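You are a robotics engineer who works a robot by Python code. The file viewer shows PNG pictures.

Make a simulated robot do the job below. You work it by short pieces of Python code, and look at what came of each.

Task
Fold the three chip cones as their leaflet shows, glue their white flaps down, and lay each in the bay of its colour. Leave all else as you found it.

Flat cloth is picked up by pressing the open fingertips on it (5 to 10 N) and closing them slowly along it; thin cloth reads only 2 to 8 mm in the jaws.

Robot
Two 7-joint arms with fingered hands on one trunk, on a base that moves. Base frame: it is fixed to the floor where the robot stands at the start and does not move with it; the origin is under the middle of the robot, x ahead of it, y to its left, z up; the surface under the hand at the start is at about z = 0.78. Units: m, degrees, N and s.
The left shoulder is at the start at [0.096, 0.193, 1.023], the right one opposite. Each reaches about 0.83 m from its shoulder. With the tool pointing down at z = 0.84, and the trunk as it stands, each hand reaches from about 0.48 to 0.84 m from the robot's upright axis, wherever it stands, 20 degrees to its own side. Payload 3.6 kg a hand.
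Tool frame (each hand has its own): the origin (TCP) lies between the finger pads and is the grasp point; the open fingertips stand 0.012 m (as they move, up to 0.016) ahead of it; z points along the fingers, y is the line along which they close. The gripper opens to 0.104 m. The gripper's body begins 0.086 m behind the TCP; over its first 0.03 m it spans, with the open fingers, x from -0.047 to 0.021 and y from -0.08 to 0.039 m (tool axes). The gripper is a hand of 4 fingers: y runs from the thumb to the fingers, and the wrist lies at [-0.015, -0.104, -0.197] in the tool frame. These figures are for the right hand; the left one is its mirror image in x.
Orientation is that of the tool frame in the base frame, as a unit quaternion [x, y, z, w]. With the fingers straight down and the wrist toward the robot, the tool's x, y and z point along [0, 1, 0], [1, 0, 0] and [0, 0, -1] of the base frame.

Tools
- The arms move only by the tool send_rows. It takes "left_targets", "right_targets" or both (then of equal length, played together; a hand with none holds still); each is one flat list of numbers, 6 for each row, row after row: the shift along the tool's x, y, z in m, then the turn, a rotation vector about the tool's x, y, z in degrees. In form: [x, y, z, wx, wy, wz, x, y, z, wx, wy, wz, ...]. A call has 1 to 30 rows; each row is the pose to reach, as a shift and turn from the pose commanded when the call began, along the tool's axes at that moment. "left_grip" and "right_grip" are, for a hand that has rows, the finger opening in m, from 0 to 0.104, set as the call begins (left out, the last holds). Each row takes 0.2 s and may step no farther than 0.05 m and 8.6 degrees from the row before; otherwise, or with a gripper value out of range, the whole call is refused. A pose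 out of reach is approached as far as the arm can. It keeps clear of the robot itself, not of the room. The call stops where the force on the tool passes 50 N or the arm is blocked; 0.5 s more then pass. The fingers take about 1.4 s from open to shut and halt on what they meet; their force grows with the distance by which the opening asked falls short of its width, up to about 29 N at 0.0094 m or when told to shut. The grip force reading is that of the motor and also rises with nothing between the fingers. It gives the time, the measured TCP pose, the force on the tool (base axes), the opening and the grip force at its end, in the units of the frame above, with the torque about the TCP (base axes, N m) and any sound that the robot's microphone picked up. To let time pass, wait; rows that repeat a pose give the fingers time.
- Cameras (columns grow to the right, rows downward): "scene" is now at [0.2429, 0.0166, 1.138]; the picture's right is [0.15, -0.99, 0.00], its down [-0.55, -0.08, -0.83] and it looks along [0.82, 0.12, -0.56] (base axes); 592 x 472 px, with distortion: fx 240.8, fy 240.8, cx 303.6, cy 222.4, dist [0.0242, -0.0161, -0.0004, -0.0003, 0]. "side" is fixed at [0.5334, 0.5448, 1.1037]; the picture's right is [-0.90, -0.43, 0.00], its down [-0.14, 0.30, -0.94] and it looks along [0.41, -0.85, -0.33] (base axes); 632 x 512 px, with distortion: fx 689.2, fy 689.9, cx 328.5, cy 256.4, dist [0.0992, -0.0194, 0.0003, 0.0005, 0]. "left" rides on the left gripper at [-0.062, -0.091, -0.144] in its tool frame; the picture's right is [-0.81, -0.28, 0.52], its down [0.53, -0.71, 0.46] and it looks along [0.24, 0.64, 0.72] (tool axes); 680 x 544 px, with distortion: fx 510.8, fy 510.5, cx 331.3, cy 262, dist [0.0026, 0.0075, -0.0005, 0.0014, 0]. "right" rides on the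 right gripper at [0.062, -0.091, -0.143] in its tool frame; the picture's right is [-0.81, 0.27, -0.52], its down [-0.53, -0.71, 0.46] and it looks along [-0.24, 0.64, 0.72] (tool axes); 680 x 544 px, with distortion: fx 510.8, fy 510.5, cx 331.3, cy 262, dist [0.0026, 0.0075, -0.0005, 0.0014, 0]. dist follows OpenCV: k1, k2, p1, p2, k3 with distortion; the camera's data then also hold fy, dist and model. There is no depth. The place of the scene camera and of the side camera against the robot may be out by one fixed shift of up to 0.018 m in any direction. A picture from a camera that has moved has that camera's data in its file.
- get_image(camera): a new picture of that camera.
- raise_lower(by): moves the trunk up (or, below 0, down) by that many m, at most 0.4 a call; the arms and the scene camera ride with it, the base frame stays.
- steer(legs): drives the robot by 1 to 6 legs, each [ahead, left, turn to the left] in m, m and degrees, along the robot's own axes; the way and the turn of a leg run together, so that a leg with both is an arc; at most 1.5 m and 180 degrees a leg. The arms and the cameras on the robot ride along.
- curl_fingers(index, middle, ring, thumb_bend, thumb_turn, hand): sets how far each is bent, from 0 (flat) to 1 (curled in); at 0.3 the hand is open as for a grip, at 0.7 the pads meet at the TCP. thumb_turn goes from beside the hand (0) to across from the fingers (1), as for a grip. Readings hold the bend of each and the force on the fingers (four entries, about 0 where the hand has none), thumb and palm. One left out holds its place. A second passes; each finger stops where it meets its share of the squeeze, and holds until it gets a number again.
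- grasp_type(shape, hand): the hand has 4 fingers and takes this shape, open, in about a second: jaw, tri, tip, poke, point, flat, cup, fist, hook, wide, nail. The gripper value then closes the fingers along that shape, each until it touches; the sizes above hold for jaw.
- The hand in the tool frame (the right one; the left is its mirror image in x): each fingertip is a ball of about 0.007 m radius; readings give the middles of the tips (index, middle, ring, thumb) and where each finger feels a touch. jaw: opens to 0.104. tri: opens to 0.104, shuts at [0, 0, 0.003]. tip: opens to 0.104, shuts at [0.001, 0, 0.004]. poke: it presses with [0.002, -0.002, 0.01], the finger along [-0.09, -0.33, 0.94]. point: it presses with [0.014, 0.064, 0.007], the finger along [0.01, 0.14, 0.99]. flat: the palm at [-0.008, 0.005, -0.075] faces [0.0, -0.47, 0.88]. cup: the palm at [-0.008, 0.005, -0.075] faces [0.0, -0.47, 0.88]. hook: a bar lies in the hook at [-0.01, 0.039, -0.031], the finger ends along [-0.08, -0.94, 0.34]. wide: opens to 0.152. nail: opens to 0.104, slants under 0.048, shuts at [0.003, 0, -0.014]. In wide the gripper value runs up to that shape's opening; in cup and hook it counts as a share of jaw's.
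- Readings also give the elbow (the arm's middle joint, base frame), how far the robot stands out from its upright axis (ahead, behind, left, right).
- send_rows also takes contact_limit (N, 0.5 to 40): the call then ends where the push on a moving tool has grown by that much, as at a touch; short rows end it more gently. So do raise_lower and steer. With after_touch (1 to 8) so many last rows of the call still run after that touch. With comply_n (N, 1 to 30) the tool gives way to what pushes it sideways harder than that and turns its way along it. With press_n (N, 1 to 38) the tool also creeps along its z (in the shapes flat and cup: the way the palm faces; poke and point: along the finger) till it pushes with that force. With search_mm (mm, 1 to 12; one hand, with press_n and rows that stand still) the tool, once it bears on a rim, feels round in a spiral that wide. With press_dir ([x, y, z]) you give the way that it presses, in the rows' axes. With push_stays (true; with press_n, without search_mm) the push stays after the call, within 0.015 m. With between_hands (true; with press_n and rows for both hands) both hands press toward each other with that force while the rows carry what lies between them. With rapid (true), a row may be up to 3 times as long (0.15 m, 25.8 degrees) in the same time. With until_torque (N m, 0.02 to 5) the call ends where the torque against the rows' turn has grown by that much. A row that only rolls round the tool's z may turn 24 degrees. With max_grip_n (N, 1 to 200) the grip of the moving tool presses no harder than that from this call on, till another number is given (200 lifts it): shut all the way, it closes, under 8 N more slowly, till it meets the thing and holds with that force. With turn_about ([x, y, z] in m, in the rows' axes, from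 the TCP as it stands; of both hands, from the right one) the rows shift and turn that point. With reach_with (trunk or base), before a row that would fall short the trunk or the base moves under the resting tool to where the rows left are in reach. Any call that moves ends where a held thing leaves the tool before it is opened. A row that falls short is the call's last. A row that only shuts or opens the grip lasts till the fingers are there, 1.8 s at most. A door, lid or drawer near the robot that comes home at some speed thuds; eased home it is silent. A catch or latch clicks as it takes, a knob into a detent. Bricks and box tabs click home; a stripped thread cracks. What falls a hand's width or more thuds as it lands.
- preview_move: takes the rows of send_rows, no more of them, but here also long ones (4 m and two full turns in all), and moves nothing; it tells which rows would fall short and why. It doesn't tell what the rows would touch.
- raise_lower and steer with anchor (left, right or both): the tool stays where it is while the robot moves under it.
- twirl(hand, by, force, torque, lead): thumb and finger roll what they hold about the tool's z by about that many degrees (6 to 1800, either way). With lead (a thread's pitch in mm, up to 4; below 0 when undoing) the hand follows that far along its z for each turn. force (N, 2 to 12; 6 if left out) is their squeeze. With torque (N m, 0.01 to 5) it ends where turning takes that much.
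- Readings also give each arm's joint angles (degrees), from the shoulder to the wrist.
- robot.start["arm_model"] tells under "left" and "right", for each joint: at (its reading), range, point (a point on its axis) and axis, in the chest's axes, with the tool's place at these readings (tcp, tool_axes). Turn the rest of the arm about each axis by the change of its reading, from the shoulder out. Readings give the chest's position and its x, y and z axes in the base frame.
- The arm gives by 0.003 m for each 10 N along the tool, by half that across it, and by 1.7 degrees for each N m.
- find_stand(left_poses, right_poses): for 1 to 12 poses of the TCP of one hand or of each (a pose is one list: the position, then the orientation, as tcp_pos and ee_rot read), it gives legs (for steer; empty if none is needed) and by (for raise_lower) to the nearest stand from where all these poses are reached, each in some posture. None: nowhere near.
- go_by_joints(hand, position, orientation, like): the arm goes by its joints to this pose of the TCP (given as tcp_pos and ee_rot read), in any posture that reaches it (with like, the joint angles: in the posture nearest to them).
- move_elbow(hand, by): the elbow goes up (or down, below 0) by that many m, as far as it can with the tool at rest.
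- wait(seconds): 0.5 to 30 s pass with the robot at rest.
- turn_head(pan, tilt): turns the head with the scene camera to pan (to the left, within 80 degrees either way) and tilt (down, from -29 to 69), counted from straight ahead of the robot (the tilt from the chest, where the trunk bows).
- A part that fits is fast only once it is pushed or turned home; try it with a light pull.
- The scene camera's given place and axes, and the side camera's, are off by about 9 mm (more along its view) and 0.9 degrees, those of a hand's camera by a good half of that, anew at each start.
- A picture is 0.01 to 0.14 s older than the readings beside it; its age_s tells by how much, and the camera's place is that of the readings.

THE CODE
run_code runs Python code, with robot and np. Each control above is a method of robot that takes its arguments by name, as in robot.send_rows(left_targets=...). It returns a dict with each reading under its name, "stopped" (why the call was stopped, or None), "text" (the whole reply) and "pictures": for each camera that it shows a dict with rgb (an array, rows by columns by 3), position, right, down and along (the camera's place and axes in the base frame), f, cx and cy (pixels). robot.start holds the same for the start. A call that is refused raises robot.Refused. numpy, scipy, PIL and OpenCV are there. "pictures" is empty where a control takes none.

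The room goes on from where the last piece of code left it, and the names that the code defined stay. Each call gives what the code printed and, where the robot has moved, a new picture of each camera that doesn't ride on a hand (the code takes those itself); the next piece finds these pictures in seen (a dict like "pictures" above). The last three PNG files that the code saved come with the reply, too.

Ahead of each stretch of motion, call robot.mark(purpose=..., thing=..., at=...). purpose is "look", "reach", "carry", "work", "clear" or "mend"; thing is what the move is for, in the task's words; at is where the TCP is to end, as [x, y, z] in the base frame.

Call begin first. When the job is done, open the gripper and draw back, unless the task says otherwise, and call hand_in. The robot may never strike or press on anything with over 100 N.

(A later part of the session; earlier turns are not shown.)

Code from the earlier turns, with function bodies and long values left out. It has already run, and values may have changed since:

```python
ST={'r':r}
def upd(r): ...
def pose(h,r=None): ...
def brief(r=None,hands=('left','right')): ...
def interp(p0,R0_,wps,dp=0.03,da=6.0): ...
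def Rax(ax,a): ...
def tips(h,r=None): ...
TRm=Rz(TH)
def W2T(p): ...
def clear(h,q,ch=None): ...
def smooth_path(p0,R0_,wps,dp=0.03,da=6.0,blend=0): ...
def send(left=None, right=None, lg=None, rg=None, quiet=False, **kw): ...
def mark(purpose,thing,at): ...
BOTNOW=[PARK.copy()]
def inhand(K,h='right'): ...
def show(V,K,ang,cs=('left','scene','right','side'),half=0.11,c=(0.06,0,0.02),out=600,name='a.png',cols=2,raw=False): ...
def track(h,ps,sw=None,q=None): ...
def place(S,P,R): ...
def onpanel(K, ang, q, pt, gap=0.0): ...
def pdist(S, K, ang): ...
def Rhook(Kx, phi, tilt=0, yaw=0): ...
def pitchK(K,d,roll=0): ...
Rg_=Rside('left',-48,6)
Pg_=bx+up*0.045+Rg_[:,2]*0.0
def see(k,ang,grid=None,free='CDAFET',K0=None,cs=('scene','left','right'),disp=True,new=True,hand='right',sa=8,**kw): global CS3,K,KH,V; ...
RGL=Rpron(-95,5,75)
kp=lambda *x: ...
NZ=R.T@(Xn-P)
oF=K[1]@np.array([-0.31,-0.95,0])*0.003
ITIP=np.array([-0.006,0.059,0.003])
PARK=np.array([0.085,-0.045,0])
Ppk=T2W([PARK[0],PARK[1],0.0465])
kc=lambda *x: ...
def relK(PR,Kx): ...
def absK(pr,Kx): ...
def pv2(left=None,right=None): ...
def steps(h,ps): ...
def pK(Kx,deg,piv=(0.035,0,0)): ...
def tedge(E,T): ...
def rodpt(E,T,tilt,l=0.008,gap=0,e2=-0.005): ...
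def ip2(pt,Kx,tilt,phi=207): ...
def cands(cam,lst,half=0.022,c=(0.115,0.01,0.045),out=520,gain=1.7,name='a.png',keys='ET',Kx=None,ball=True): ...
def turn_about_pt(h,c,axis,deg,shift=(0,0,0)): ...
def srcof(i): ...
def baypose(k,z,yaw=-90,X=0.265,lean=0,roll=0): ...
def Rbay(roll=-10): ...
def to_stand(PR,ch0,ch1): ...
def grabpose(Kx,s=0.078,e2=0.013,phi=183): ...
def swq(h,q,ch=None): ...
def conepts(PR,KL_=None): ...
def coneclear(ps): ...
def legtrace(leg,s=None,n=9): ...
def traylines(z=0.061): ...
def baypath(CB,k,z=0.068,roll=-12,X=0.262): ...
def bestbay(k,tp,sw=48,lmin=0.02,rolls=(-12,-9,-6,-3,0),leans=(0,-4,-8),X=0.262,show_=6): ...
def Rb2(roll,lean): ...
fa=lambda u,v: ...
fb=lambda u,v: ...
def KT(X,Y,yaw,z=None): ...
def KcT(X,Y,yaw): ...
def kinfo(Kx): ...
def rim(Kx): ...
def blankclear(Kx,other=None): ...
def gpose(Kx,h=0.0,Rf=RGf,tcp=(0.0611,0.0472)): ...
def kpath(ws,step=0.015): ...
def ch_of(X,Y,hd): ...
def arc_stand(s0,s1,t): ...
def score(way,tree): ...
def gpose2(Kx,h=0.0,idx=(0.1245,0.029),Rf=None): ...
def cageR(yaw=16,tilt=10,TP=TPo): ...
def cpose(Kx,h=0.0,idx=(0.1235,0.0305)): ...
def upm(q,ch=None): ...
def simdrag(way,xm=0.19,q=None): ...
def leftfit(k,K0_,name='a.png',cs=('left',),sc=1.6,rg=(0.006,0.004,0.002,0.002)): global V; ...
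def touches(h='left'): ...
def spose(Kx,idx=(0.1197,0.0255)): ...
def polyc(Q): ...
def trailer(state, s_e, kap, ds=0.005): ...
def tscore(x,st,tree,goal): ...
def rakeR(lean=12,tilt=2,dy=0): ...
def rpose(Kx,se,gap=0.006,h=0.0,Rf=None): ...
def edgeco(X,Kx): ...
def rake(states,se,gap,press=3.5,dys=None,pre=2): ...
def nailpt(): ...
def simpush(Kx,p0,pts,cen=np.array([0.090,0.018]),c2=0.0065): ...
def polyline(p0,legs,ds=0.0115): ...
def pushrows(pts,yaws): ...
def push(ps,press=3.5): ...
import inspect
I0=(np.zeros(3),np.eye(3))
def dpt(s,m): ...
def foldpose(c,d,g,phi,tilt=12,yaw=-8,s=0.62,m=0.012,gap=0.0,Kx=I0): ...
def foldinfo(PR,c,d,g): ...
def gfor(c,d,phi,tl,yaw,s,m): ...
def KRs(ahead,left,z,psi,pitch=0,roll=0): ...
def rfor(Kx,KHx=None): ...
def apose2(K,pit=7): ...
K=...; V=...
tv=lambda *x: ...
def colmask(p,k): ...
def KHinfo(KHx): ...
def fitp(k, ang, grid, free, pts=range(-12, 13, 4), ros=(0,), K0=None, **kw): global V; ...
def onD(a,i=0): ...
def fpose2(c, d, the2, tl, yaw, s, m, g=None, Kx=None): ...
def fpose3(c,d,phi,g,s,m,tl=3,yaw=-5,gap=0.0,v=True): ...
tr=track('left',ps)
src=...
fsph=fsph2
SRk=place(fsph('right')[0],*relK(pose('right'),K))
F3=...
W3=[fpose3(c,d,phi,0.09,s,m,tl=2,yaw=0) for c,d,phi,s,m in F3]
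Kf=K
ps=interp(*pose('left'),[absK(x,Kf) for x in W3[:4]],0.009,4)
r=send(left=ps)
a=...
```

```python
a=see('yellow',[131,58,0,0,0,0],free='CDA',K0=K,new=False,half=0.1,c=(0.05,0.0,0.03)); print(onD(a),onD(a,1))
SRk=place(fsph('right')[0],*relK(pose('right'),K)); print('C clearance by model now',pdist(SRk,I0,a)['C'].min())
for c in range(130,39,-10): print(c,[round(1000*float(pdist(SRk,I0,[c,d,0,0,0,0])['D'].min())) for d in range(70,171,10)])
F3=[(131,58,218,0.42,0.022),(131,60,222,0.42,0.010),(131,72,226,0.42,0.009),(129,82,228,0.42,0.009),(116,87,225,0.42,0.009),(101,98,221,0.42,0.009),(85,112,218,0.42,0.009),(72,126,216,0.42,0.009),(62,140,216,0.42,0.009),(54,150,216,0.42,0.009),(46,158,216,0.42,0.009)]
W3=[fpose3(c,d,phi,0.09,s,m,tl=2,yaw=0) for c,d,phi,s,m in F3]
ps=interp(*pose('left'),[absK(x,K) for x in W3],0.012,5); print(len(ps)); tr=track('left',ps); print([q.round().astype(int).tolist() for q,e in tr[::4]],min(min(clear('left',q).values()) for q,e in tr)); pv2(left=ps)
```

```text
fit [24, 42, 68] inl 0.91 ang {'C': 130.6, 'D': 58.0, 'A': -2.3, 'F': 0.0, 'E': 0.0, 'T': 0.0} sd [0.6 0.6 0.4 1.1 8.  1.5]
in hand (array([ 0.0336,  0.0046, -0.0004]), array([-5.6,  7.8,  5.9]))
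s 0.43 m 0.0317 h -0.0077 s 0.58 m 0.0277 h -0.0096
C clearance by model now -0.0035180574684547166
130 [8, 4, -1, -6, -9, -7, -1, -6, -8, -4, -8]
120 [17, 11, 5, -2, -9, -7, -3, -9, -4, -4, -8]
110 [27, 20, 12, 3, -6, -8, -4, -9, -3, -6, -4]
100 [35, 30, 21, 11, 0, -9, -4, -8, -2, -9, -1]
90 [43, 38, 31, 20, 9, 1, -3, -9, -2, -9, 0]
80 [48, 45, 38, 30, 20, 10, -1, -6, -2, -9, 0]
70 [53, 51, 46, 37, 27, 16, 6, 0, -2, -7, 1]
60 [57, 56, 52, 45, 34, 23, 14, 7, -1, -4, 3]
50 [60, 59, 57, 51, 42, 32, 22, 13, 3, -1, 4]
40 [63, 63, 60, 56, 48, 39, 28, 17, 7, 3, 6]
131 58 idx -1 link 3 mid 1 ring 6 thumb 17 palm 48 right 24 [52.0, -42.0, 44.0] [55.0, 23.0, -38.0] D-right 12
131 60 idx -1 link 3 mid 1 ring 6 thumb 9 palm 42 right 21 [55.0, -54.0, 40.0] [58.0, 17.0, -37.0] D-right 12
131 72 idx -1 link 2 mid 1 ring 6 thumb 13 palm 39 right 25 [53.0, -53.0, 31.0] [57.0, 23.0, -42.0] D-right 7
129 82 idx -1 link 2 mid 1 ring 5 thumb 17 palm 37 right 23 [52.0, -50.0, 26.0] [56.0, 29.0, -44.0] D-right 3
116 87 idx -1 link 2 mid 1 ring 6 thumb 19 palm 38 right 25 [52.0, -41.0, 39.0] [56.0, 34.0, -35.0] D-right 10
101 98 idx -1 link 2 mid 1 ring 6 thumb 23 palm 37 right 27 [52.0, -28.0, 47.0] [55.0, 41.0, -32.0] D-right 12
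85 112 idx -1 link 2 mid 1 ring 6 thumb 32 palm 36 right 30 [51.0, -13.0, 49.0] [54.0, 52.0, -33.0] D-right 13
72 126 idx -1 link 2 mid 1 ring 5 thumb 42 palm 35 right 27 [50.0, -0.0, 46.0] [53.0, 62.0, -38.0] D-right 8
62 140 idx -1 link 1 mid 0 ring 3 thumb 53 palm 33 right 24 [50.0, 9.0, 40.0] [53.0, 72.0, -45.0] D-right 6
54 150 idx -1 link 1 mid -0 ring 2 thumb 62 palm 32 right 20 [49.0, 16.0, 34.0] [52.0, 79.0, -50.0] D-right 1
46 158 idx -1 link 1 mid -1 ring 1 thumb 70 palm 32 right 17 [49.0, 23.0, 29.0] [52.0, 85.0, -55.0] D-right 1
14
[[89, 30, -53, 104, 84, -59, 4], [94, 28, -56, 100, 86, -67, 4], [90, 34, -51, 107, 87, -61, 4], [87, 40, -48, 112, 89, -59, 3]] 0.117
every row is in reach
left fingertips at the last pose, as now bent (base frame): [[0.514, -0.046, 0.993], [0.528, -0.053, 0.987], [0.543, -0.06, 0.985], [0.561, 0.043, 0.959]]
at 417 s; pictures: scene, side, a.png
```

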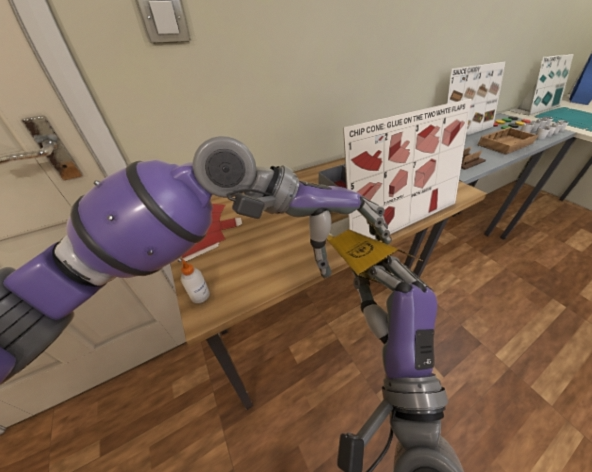

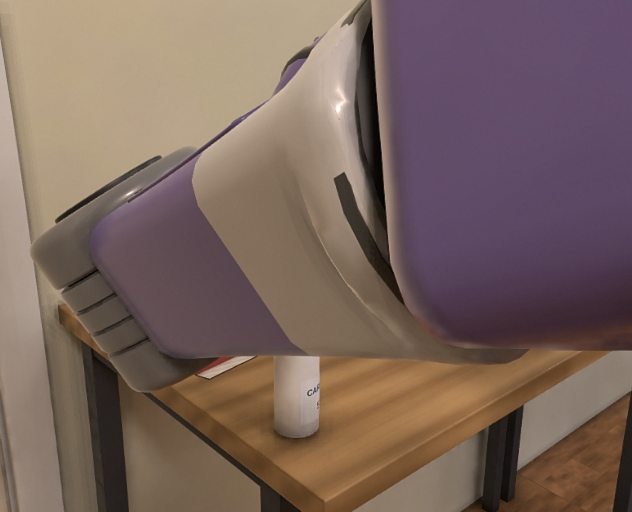

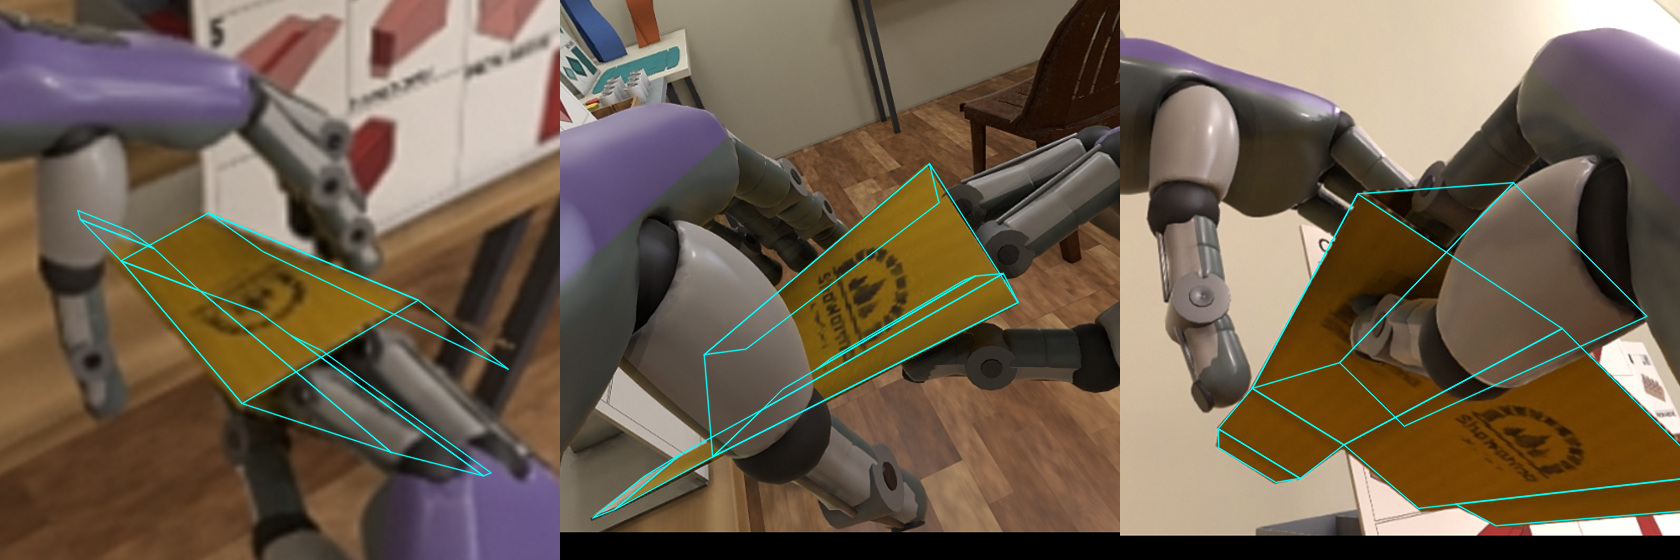

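```python
F3=[(131,57,218,0.42,0.021),(131,60,222,0.42,0.010),(131,73,226,0.42,0.008),(130,86,228,0.42,0.008)]
W3=[fpose3(c,d,phi,0.09,s,m,tl=2,yaw=0,v=False) for c,d,phi,s,m in F3]
Kf=K; ps=interp(*pose('left'),[absK(x,Kf) for x in W3],0.009,4); print(len(ps))
mark('mend','yellow chip cone',ps[-1][0])
r=send(left=ps); print(r['left_touch'],r['right_finger forces'],r['right_fingertips'])
a=fitp('yellow',[130,82,0,0,0,0],dict(C=range(120,136,5),D=(82,)),'CA',pts=(-4,0,4),ros=(-4,0,4),disp=False)
def Dfrom(a,i=0,h=-0.0075):
    best=min(np.arange(0,175,0.5),key=lambda d:abs(float(onD([a[0],d,0,0,0,0],i).split()[-1])-h)+(1 if not -0.006<float(onD([a[0],d,0,0,0,0],i).split()[3])<0.06 else 0)); return best
a[1]=Dfrom(a); print(a,onD(a),onD(a,1),((tips('left')-K[0])@K[1]).round(4))
show(V,K,a,cs=('scene','left','right'),half=0.1,c=(0.05,0.0,0.03),cols=3,out=560)
```

```text
5
t 418.4 stopped: None
  left p [0.5061, -0.0431, 0.9425] q [0.951, -0.253, -0.176, 0.015] F [0.1, -0.6, 0.4] open 0.088 gf 0.0 ff [0.7, 0.0, 0.0, 0.1, 0.1, 0.0] J [94.0, 27.5, -56.7, 100.1, 85.5, -68.0, 4.6] elb [0.736, 0.2801, 1.0095]
  > left joints allow a turn about the tool's z of: [100.0, -200.0]
[[-0.0071, 0.0462, 0.0063], None, None, None] [15.9, 4.5, 2.2, 0.0, 22.7, 0.1] [[0.0061, 0.0033, 0.0037], [-0.0107, 0.0021, 0.0034], [-0.0285, 0.001, -0.0001], [0.0012, -0.0078, 0.0013]]
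coarse [(2004, 4, 0, [135.0, 82.0, 0.0, 0.0, 0.0, 0.0]), (2134, 4, 0, [130.0, 82.0, 0.0, 0.0, 0.0, 0.0])]
fit [19, 53, 56] inl 0.94 ang {'C': 131.5, 'D': 82.0, 'A': -1.9, 'F': 0.0, 'E': 0.0, 'T': 0.0} sd [0.5 0.4 0.4 0.8 1.1]
in hand (array([ 0.0343,  0.0047, -0.0002]), array([-6. ,  8.8,  7. ]))
[131.5374  82.5     -1.8625   0.       0.       0.    ] s 0.42 m 0.0126 h -0.0076 s 0.57 m 0.0098 h -0.0105 [[ 0.052  -0.047   0.0247]
 [ 0.0691 -0.0475  0.0249]
 [ 0.085  -0.0449  0.0265]
 [ 0.0565  0.0299 -0.0458]]
at 418 s; pictures: scene, side, a.png
```

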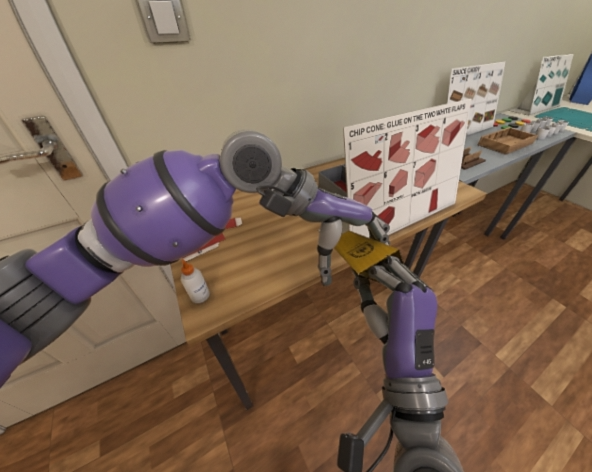

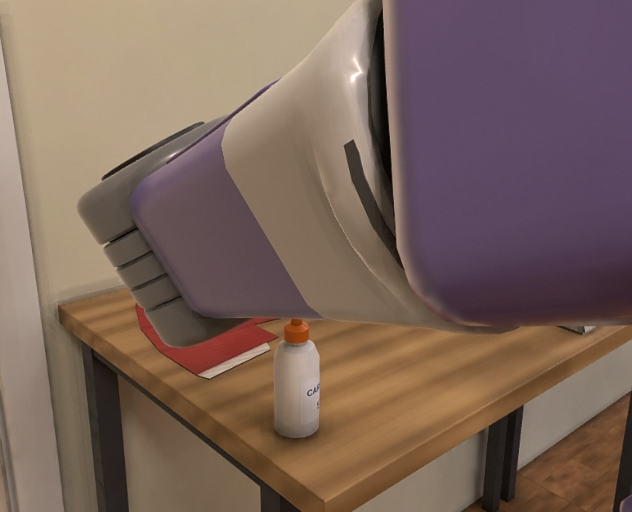

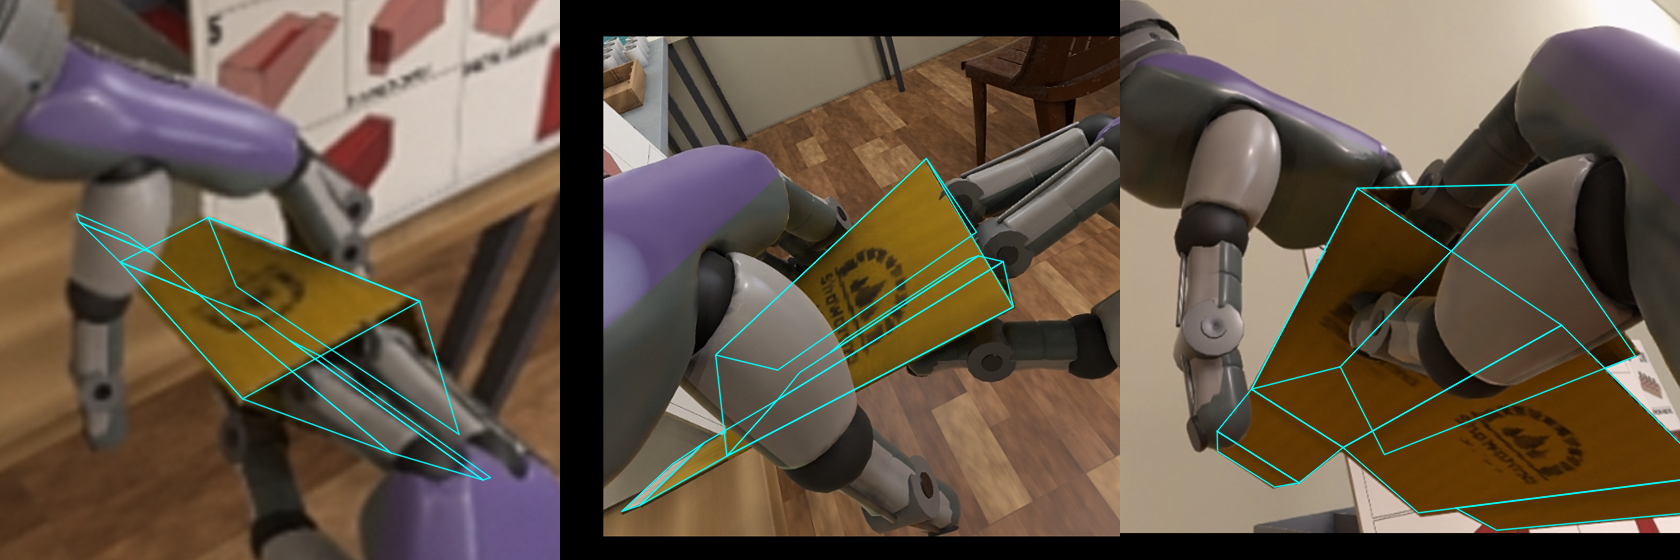

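```python
F3=[(119,85,226,0.42,0.011),(104,95,222,0.42,0.011),(88,109,219,0.42,0.011),(74,125,217,0.42,0.011)]
W3=[fpose3(c,d,phi,0.09,s,m,tl=2,yaw=0,v=False) for c,d,phi,s,m in F3]
Kf=pitchK(K,-0.5,-1.5); ps=interp(*pose('left'),[absK(x,Kf) for x in W3],0.009,4); print(len(ps))
mark('work','yellow chip cone',ps[-1][0])
r=send(left=ps); print(r['left_touch'],r['right_finger forces'],r['right_fingertips'])
a=fitp('yellow',[74,125,0,0,0,0],dict(C=range(70,136,8),D=range(90,135,10)),'CDA',pts=(-4,0,4),ros=(-4,0),disp=False); print(a)
a[1]=Dfrom(a); print(a,onD(a),onD(a,1),((tips('left')-K[0])@K[1]).round(4))
show(V,K,a,cs=('scene','left','right'),half=0.1,c=(0.05,0.0,0.03),cols=3,out=560)
```

```text
8
t 420.5 stopped: None
  left p [0.5297, -0.0268, 0.9781] q [0.944, -0.233, -0.205, 0.111] F [-0.4, -1.0, -0.6] open 0.0887 gf 0.0 ff [0.7, 0.1, 0.0, 0.1, 0.0, 0.0] J [88.4, 35.7, -48.9, 108.9, 87.7, -60.9, 4.2] elb [0.7555, 0.328, 0.9991]
  > left joints allow a turn about the tool's z of: [160.0, -170.0]
[[-0.0056, 0.046, 0.0057], None, None, None] [15.5, 3.9, 2.6, 0.0, 23.0, 0.0] [[0.0061, 0.0033, 0.0037], [-0.0107, 0.0021, 0.0034], [-0.0285, 0.001, -0.0001], [0.0012, -0.0078, 0.0013]]
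coarse [(2265, 0, 0, [86.0, 130.0, 0.0, 0.0, 0.0, 0.0]), (2290, 0, 0, [78.0, 130.0, 0.0, 0.0, 0.0, 0.0])]
fit [21, 21, 78] inl 0.91 ang {'C': 84.4, 'D': 123.1, 'A': -1.7, 'F': 0.0, 'E': 0.0, 'T': 0.0} sd [0.5 0.4 0.4 1.  1.4 1.2]
in hand (array([0.035 , 0.0022, 0.0015]), array([-7.2,  7.8,  7.5]))
[ 84.3937 123.1019  -1.671    0.       0.       0.    ]
[ 84.3937 120.      -1.671    0.       0.       0.    ] s 0.44 m 0.0221 h -0.0076 s 0.59 m 0.0218 h -0.0099 [[ 0.0526  0.0017  0.0493]
 [ 0.0698  0.0015  0.0493]
 [ 0.0856  0.0047  0.0501]
 [ 0.0548  0.0619 -0.0361]]
at 421 s; pictures: scene, side, a.png
```

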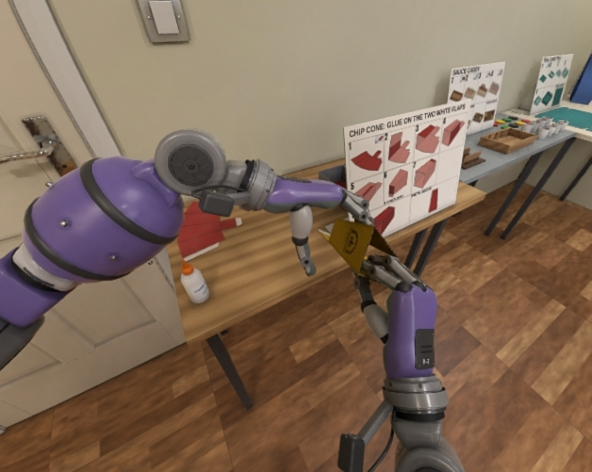

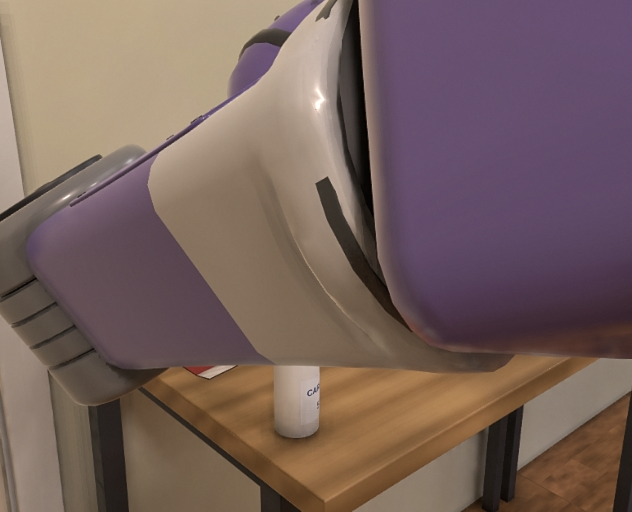

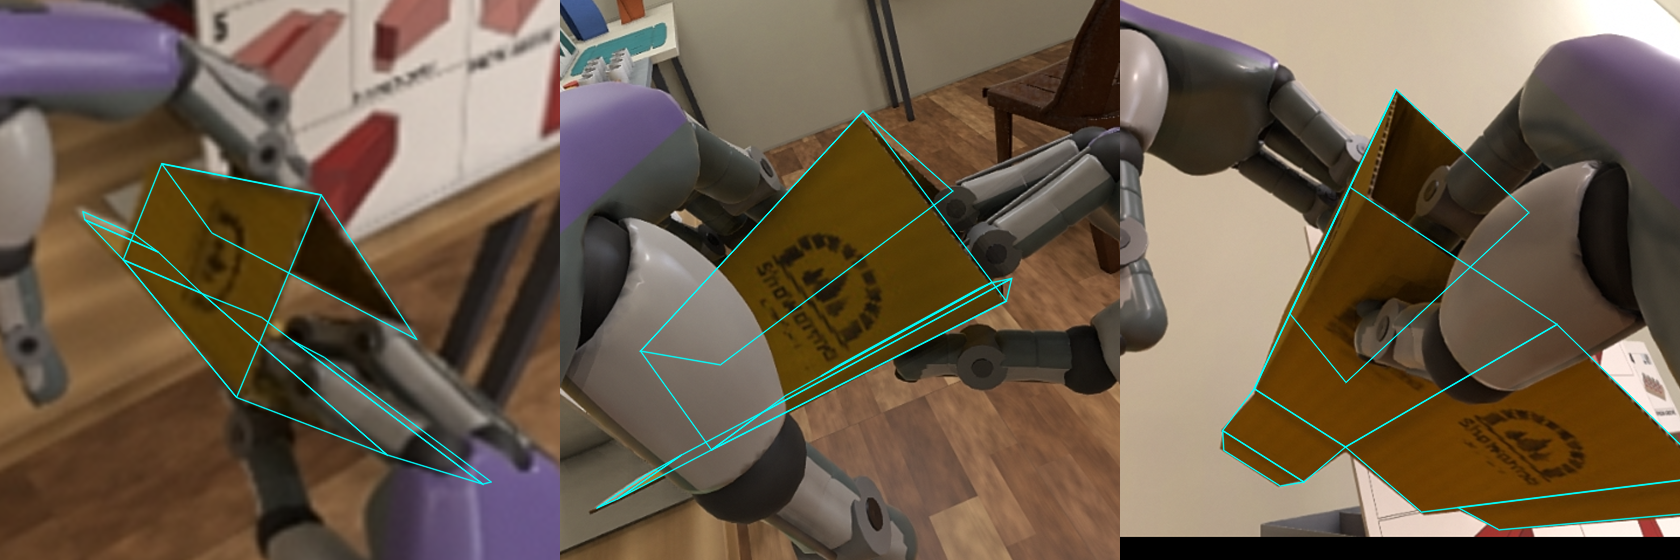

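```python
SRk=place(fsph('right')[0],*relK(pose('right'),K))
F3=[(75,133,217,0.44,0.023),(64,144,217,0.44,0.024),(55,154,217,0.44,0.024),(50,160,217,0.44,0.024)]
W3=[fpose3(c,d,phi,0.089,s,m,tl=0,yaw=0) for c,d,phi,s,m in F3]
Kf=K; ps=interp(*pose('left'),[absK(x,Kf) for x in W3],0.007,4); print(len(ps))
mark('work','yellow chip cone',ps[-1][0])
r=send(left=ps); print(r['left_touch'],r['right_finger forces'],r['right_fingertips'])
a=fitp('yellow',[52,158,0,0,0,0],dict(C=range(45,80,5),D=range(130,166,7)),'CDA',pts=(-4,0,4,8),ros=(-4,0),half=0.1,c=(0.05,0.0,0.03)); print(a,Dfrom(a),onD(a),onD(a,1),((tips('left')-K[0])@K[1]).round(4))
```

```text
75 133 idx -1 link 1 mid 1 ring 4 thumb 50 palm 47 right 29 [52.0, 11.0, 46.0] [58.0, 74.0, -36.0] D-right -3
64 144 idx -1 link 1 mid 1 ring 3 thumb 61 palm 47 right 28 [52.0, 22.0, 43.0] [58.0, 85.0, -39.0] D-right 2
55 154 idx -1 link 1 mid -0 ring 2 thumb 70 palm 47 right 28 [52.0, 30.0, 38.0] [58.0, 93.0, -44.0] D-right -2
50 160 idx -1 link 1 mid -0 ring 1 thumb 75 palm 47 right 28 [52.0, 34.0, 35.0] [58.0, 97.0, -48.0] D-right 1
7
t 422.6 stopped: None
  left p [0.5515, 0.0003, 0.9872] q [0.941, -0.258, -0.197, 0.093] F [-0.5, -0.1, 0.9] open 0.0888 gf 0.1 ff [0.5, 0.1, 0.0, 0.0, 0.1, 0.0] J [88.7, 39.7, -46.2, 109.6, 94.2, -65.2, -0.9] elb [0.7677, 0.3479, 1.0069]
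  > left joints allow a turn about the tool's z of: [160.0, -200.0]
[[-0.0063, 0.0457, 0.0076], None, None, None] [15.7, 4.1, 2.8, 0.1, 22.9, 0.1] [[0.0061, 0.0033, 0.0037], [-0.0107, 0.0021, 0.0034], [-0.0285, 0.001, -0.0001], [0.0001, -0.0081, 0.0024]]
coarse [(2302, 0, 0, [45.0, 151.0, 0.0, 0.0, 0.0, 0.0]), (2316, 0, 0, [45.0, 158.0, 0.0, 0.0, 0.0, 0.0])]
fit [15, 25, 89] inl 0.93 ang {'C': 43.9, 'D': 152.7, 'A': -3.0, 'F': 0.0, 'E': 0.0, 'T': 0.0} sd [0.5 0.4 0.4 0.9 1.2 1.2]
in hand (array([0.0342, 0.0048, 0.001 ]), array([-5.6,  8.3,  5.5]))
[ 43.9157 152.7423  -2.9699   0.       0.       0.    ] 154.5 s 0.42 m 0.0203 h -0.0066 s 0.57 m 0.0209 h -0.0087 [[ 0.0502  0.0349  0.0359]
 [ 0.0672  0.0338  0.0366]
 [ 0.0832  0.0361  0.0383]
 [ 0.0594  0.1018 -0.0438]]
at 423 s; pictures: scene, side, a.png
```

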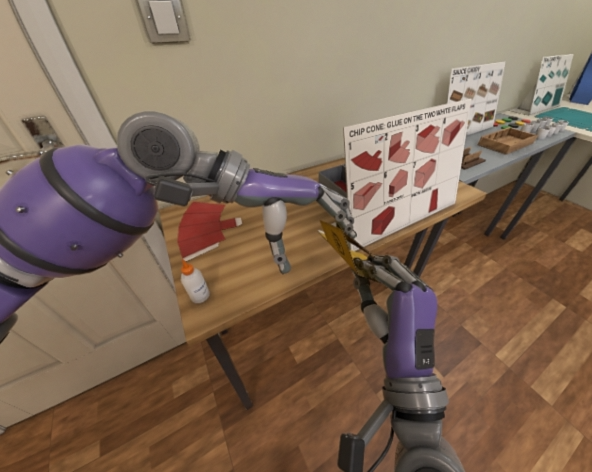

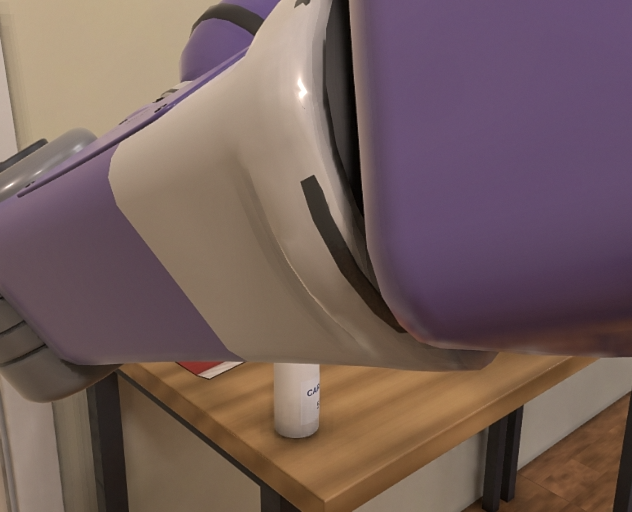

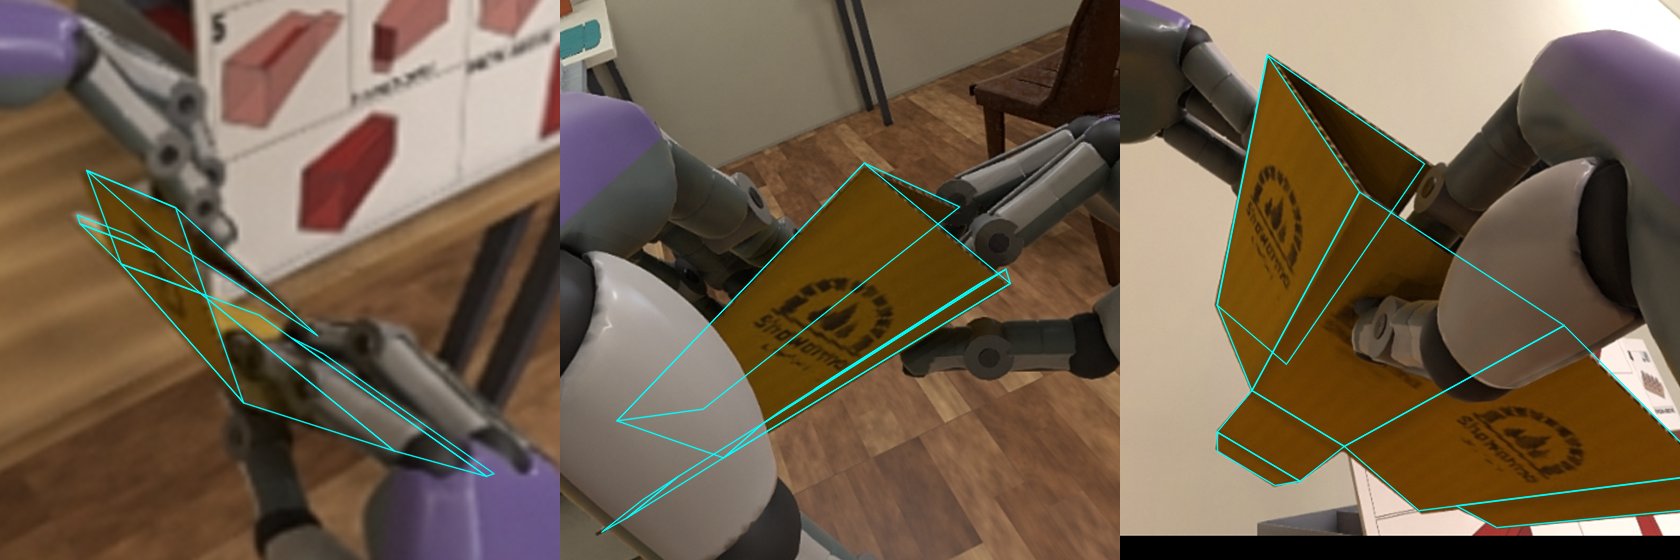

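```python
print('NZ',NZ,'oF',oF,'PARK',PARK,BOTNOW,'Pg_',W2T(Pg_),'Ppk',W2T(Ppk)); print((TRm.T@Rg_).round(3)); print((TRm.T@RGL).round(3)); print(ITIP)
```

```text
NZ [-0.07   -0.0008 -0.0118] oF [-0.0004 -0.0029  0.0006] PARK [ 0.085 -0.045  0.   ] [array([ 0.085, -0.045,  0.   ])] Pg_ [ 0.098  -0.0323  0.046 ] Ppk [ 0.085  -0.045   0.0465]
[[-0.07   0.743  0.665]
 [ 0.078  0.669 -0.739]
 [-0.995  0.    -0.105]]
[[ 0.25  -0.964 -0.087]
 [-0.106  0.062 -0.992]
 [ 0.962  0.258 -0.087]]
[-0.006  0.059  0.003]
at 423 s; pictures: none, as the robot has not moved
```

```python
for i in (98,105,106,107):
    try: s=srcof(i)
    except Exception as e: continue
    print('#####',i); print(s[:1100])
brief(ST['r']); print(a,inhand(K))
```

```text
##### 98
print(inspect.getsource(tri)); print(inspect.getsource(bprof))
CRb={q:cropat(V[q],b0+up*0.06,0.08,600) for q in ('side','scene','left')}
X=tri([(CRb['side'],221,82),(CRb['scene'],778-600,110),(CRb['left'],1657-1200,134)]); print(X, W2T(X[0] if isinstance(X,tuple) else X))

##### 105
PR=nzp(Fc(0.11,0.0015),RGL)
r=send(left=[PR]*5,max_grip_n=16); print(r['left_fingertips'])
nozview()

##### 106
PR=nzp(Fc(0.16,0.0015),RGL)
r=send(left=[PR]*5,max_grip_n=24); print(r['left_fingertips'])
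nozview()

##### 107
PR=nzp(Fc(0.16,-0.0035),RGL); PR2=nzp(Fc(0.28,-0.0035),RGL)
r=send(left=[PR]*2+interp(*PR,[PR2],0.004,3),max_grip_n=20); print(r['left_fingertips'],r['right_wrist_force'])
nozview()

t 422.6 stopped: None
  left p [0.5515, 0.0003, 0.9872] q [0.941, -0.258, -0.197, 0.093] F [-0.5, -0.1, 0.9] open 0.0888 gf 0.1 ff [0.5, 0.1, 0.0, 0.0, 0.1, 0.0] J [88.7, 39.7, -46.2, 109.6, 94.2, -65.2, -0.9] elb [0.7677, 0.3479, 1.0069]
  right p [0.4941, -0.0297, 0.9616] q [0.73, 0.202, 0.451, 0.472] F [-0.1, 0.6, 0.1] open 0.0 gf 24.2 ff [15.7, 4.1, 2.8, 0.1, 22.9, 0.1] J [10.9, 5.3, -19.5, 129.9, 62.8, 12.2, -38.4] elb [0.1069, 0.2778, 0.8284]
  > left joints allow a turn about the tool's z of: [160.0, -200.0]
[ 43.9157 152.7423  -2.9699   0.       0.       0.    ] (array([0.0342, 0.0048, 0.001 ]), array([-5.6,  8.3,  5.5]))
at 423 s; pictures: none, as the robot has not moved
```

```python
P,R=pose('left'); kv=lambda *x:K[1]@np.array(x)
P1=P+kv(0,0.001,-0.0055)
mark('work','yellow chip cone',P1)
r=send(left=[(P+kv(0,0.0005,-0.003),R),(P1,R),(P1,R)],quiet=True); print(r['left_finger forces'],r['time_s'])
a=see('yellow',[38,160,0,0,0,0],grid=dict(C=range(28,46,3),D=range(152,170,3)),free='CDA',disp=False)
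R2=K[1]@Rax([1,0,0],-8)@K[1].T@R
w=[(P1+kv(0,0.012,0.035),R),(P1+kv(0.005,0.05,0.062),R2)]
ps=smooth_path(P1,R,w,0.014,4,1); S90=fsph('left')[0]
print([round(float(min(v.min() for v in pdist(place(S90,*x),K,[55,92,0,0,0,0]).values())),3) for x in ps])
mark('clear','yellow chip cone',ps[-1][0])
r=send(left=ps)
a=fitp('yellow',[55,92,0,0,0,0],dict(C=range(40,75,6),D=range(75,115,7)),'CDA',pts=(-4,0),ros=(0,),half=0.11,c=(0.05,0.0,0.03))
```

```text
[0.6, 0.0, 0.1, 0.0, 0.0, 0.0] 423.6
coarse [(1944, [40.0, 161.0, 0.0, 0.0, 0.0, 0.0]), (1945, [40.0, 158.0, 0.0, 0.0, 0.0, 0.0]), (1987, [40.0, 164.0, 0.0, 0.0, 0.0, 0.0])]
fit [14, 25, 86] inl 0.9 ang {'C': 43.2, 'D': 166.6, 'A': -2.8, 'F': 0.0, 'E': 0.0, 'T': 0.0} sd [0.6 0.5 0.4 0.9 1.5 1.3]
in hand (array([0.0343, 0.0053, 0.0016]), array([-4.6,  8.5,  4.2]))
[-0.007, -0.006, 0.001, 0.013, 0.026, 0.038, 0.05]
t 425.5 stopped: None
  left p [0.5825, -0.0036, 1.0567] q [0.932, -0.244, -0.213, 0.163] F [0.1, -0.3, -0.4] open 0.0884 gf 0.1 ff [0.1, 0.0, 0.0, 0.1, 0.0, 0.0] J [91.5, 42.3, -39.4, 107.5, 100.9, -64.2, -2.8] elb [0.7749, 0.357, 1.0274]
  > left joints allow a turn about the tool's z of: [150.0, -200.0]
coarse [(1777, 0, 0, [64.0, 82.0, 0.0, 0.0, 0.0, 0.0]), (2244, 0, 0, [58.0, 82.0, 0.0, 0.0, 0.0, 0.0])]
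fit [33, 57, 79] inl 0.96 ang {'C': 65.8, 'D': 82.5, 'A': -6.8, 'F': 0.0, 'E': 0.0, 'T': 0.0} sd [0.6 0.4 0.4 1.  0.6 1.4]
in hand (array([0.0319, 0.0066, 0.0003]), array([-4. ,  8.3,  1.7]))
at 425 s; pictures: scene, side, a.png
```

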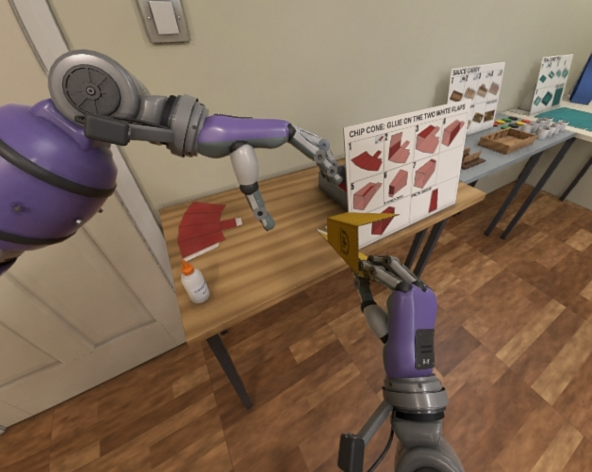

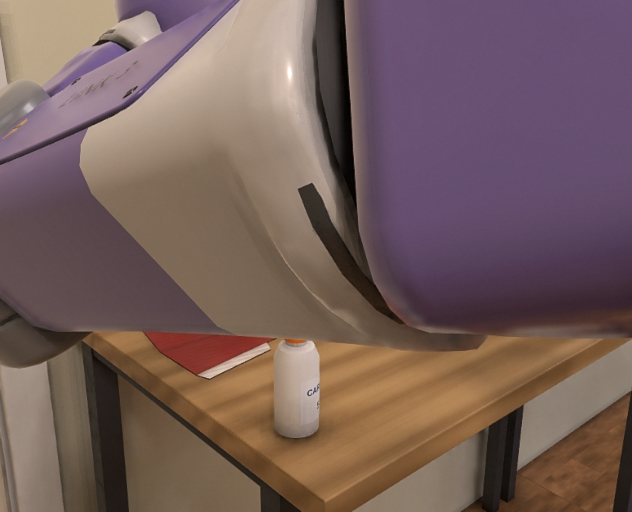

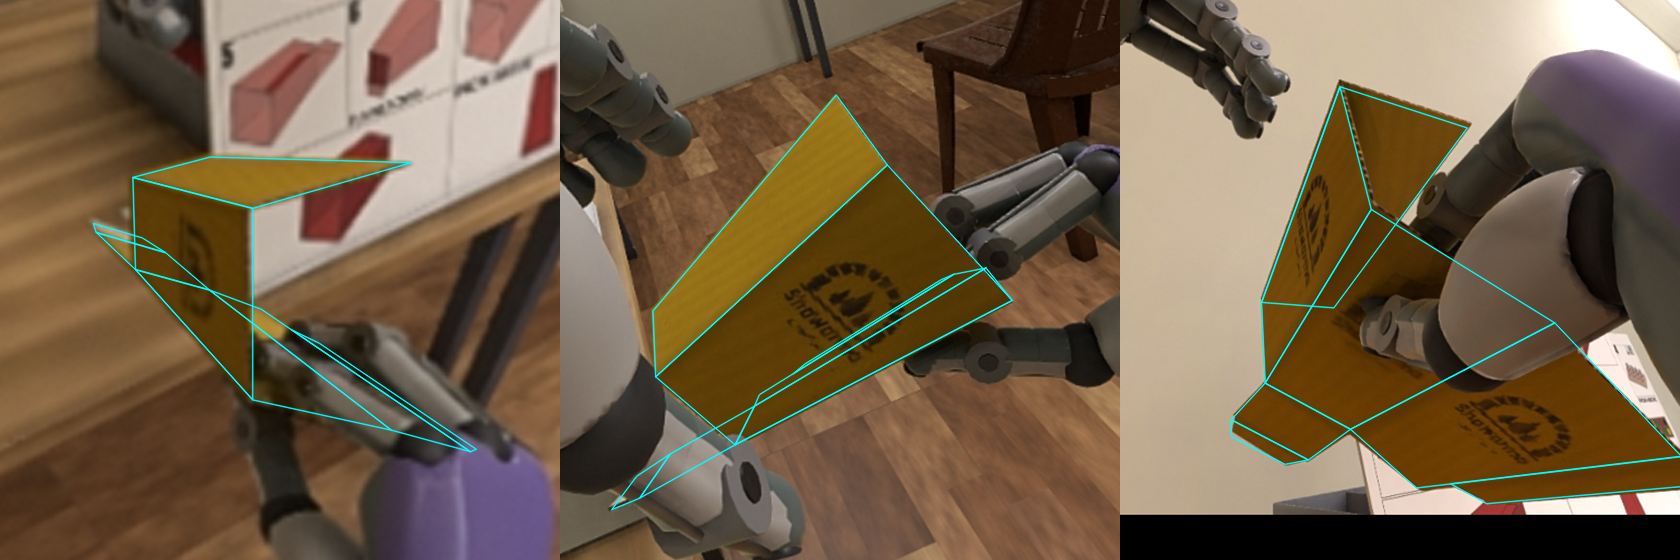

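```python
IT=np.array(ST['r']['left_fingertips'][0]); Rf=Rhook(K,217,0,0)
bpz=lambda *x:(kp(*x)-Rf@IT,Rf)
w=[bpz(0.052,0.024,0.086),bpz(0.052,0.016,0.058),bpz(0.052,0.022,0.043),bpz(0.051,0.034,0.0305)]
ps=smooth_path(*pose('left'),w[:1],0.02,5)+smooth_path(*w[0],w[1:],0.009,4,1); print(len(ps),[round(float(min(v.min() for v in pdist(place(S90,*x),K,a).values())),3) for x in ps[:6]])
mark('mend','yellow chip cone',ps[-1][0])
r=send(left=ps); print(r['left_touch'])
a1=see('yellow',[42,160,0,0,0,0],grid=dict(C=range(34,60,4),D=range(140,170,4)),free='CDA',half=0.1,c=(0.05,0,0.03))
if a1[1]>152:
    r=upd(robot.wait(seconds=3)); print(r['left_finger forces'])
    P1,R=pose('left'); R2=K[1]@Rax([1,0,0],-8)@K[1].T@R
    ps=smooth_path(P1,R,[(P1+kv(0,0.012,0.035),R),(P1+kv(0.005,0.05,0.062),R2)],0.014,4,1)
    mark('clear','yellow chip cone',ps[-1][0])
    r=send(left=ps)
    a=fitp('yellow',[55,92,0,0,0,0],dict(C=range(45,75,6),D=range(78,115,7)),'CDA',pts=(0,),ros=(0,),half=0.11,c=(0.05,0.0,0.03),name='b.png')
```

```text
12 [0.04, 0.029, 0.018, 0.006, -0.0, -0.007]
t 428.3 stopped: None
  left p [0.5495, 0.0072, 0.9765] q [0.943, -0.229, -0.194, 0.143] F [0.0, -1.1, 0.3] open 0.0875 gf 0.2 ff [0.5, 0.0, 0.0, 0.0, 0.0, 0.0] J [83.3, 44.4, -45.6, 116.3, 89.6, -56.1, 1.7] elb [0.7712, 0.3807, 0.9998]
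  > left joints allow a turn about the tool's z of: [170.0, -160.0]
[[-0.0059, 0.0449, 0.0048], None, None, None]
coarse [(2633, [42.0, 160.0, 0.0, 0.0, 0.0, 0.0]), (2650, [46.0, 164.0, 0.0, 0.0, 0.0, 0.0]), (2659, [42.0, 164.0, 0.0, 0.0, 0.0, 0.0])]
fit [16, 38, 90] inl 0.92 ang {'C': 43.6, 'D': 163.5, 'A': -0.5, 'F': 0.0, 'E': 0.0, 'T': 0.0} sd [0.5 0.4 0.3 0.9 0.9 1.1]
in hand (array([0.0356, 0.0053, 0.0032]), array([-4.3,  6.6,  4.1]))
[0.4, 0.2, 0.0, 0.0, 0.0, 0.0]
t 433.4 stopped: None
  left p [0.5775, -0.0005, 1.055] q [0.931, -0.213, -0.21, 0.207] F [-0.2, -0.1, -0.5] open 0.0878 gf 0.1 ff [0.1, 0.0, 0.0, 0.0, 0.1, 0.0] J [86.7, 45.6, -38.0, 114.3, 96.3, -56.4, 1.3] elb [0.7756, 0.3798, 1.0156]
  > left joints allow a turn about the tool's z of: [170.0, -200.0]
coarse [(1617, 0, 0, [63.0, 92.0, 0.0, 0.0, 0.0, 0.0]), (2137, 0, 0, [57.0, 92.0, 0.0, 0.0, 0.0, 0.0])]
fit [32, 43, 90] inl 0.94 ang {'C': 63.2, 'D': 92.8, 'A': -2.7, 'F': 0.0, 'E': 0.0, 'T': 0.0} sd [0.5 0.4 0.3 0.9 0.6 1.1]
in hand (array([0.0345, 0.0049, 0.0022]), array([-4.7,  6.4,  3.4]))
at 433 s; pictures: scene, side, a.png, b.png
```

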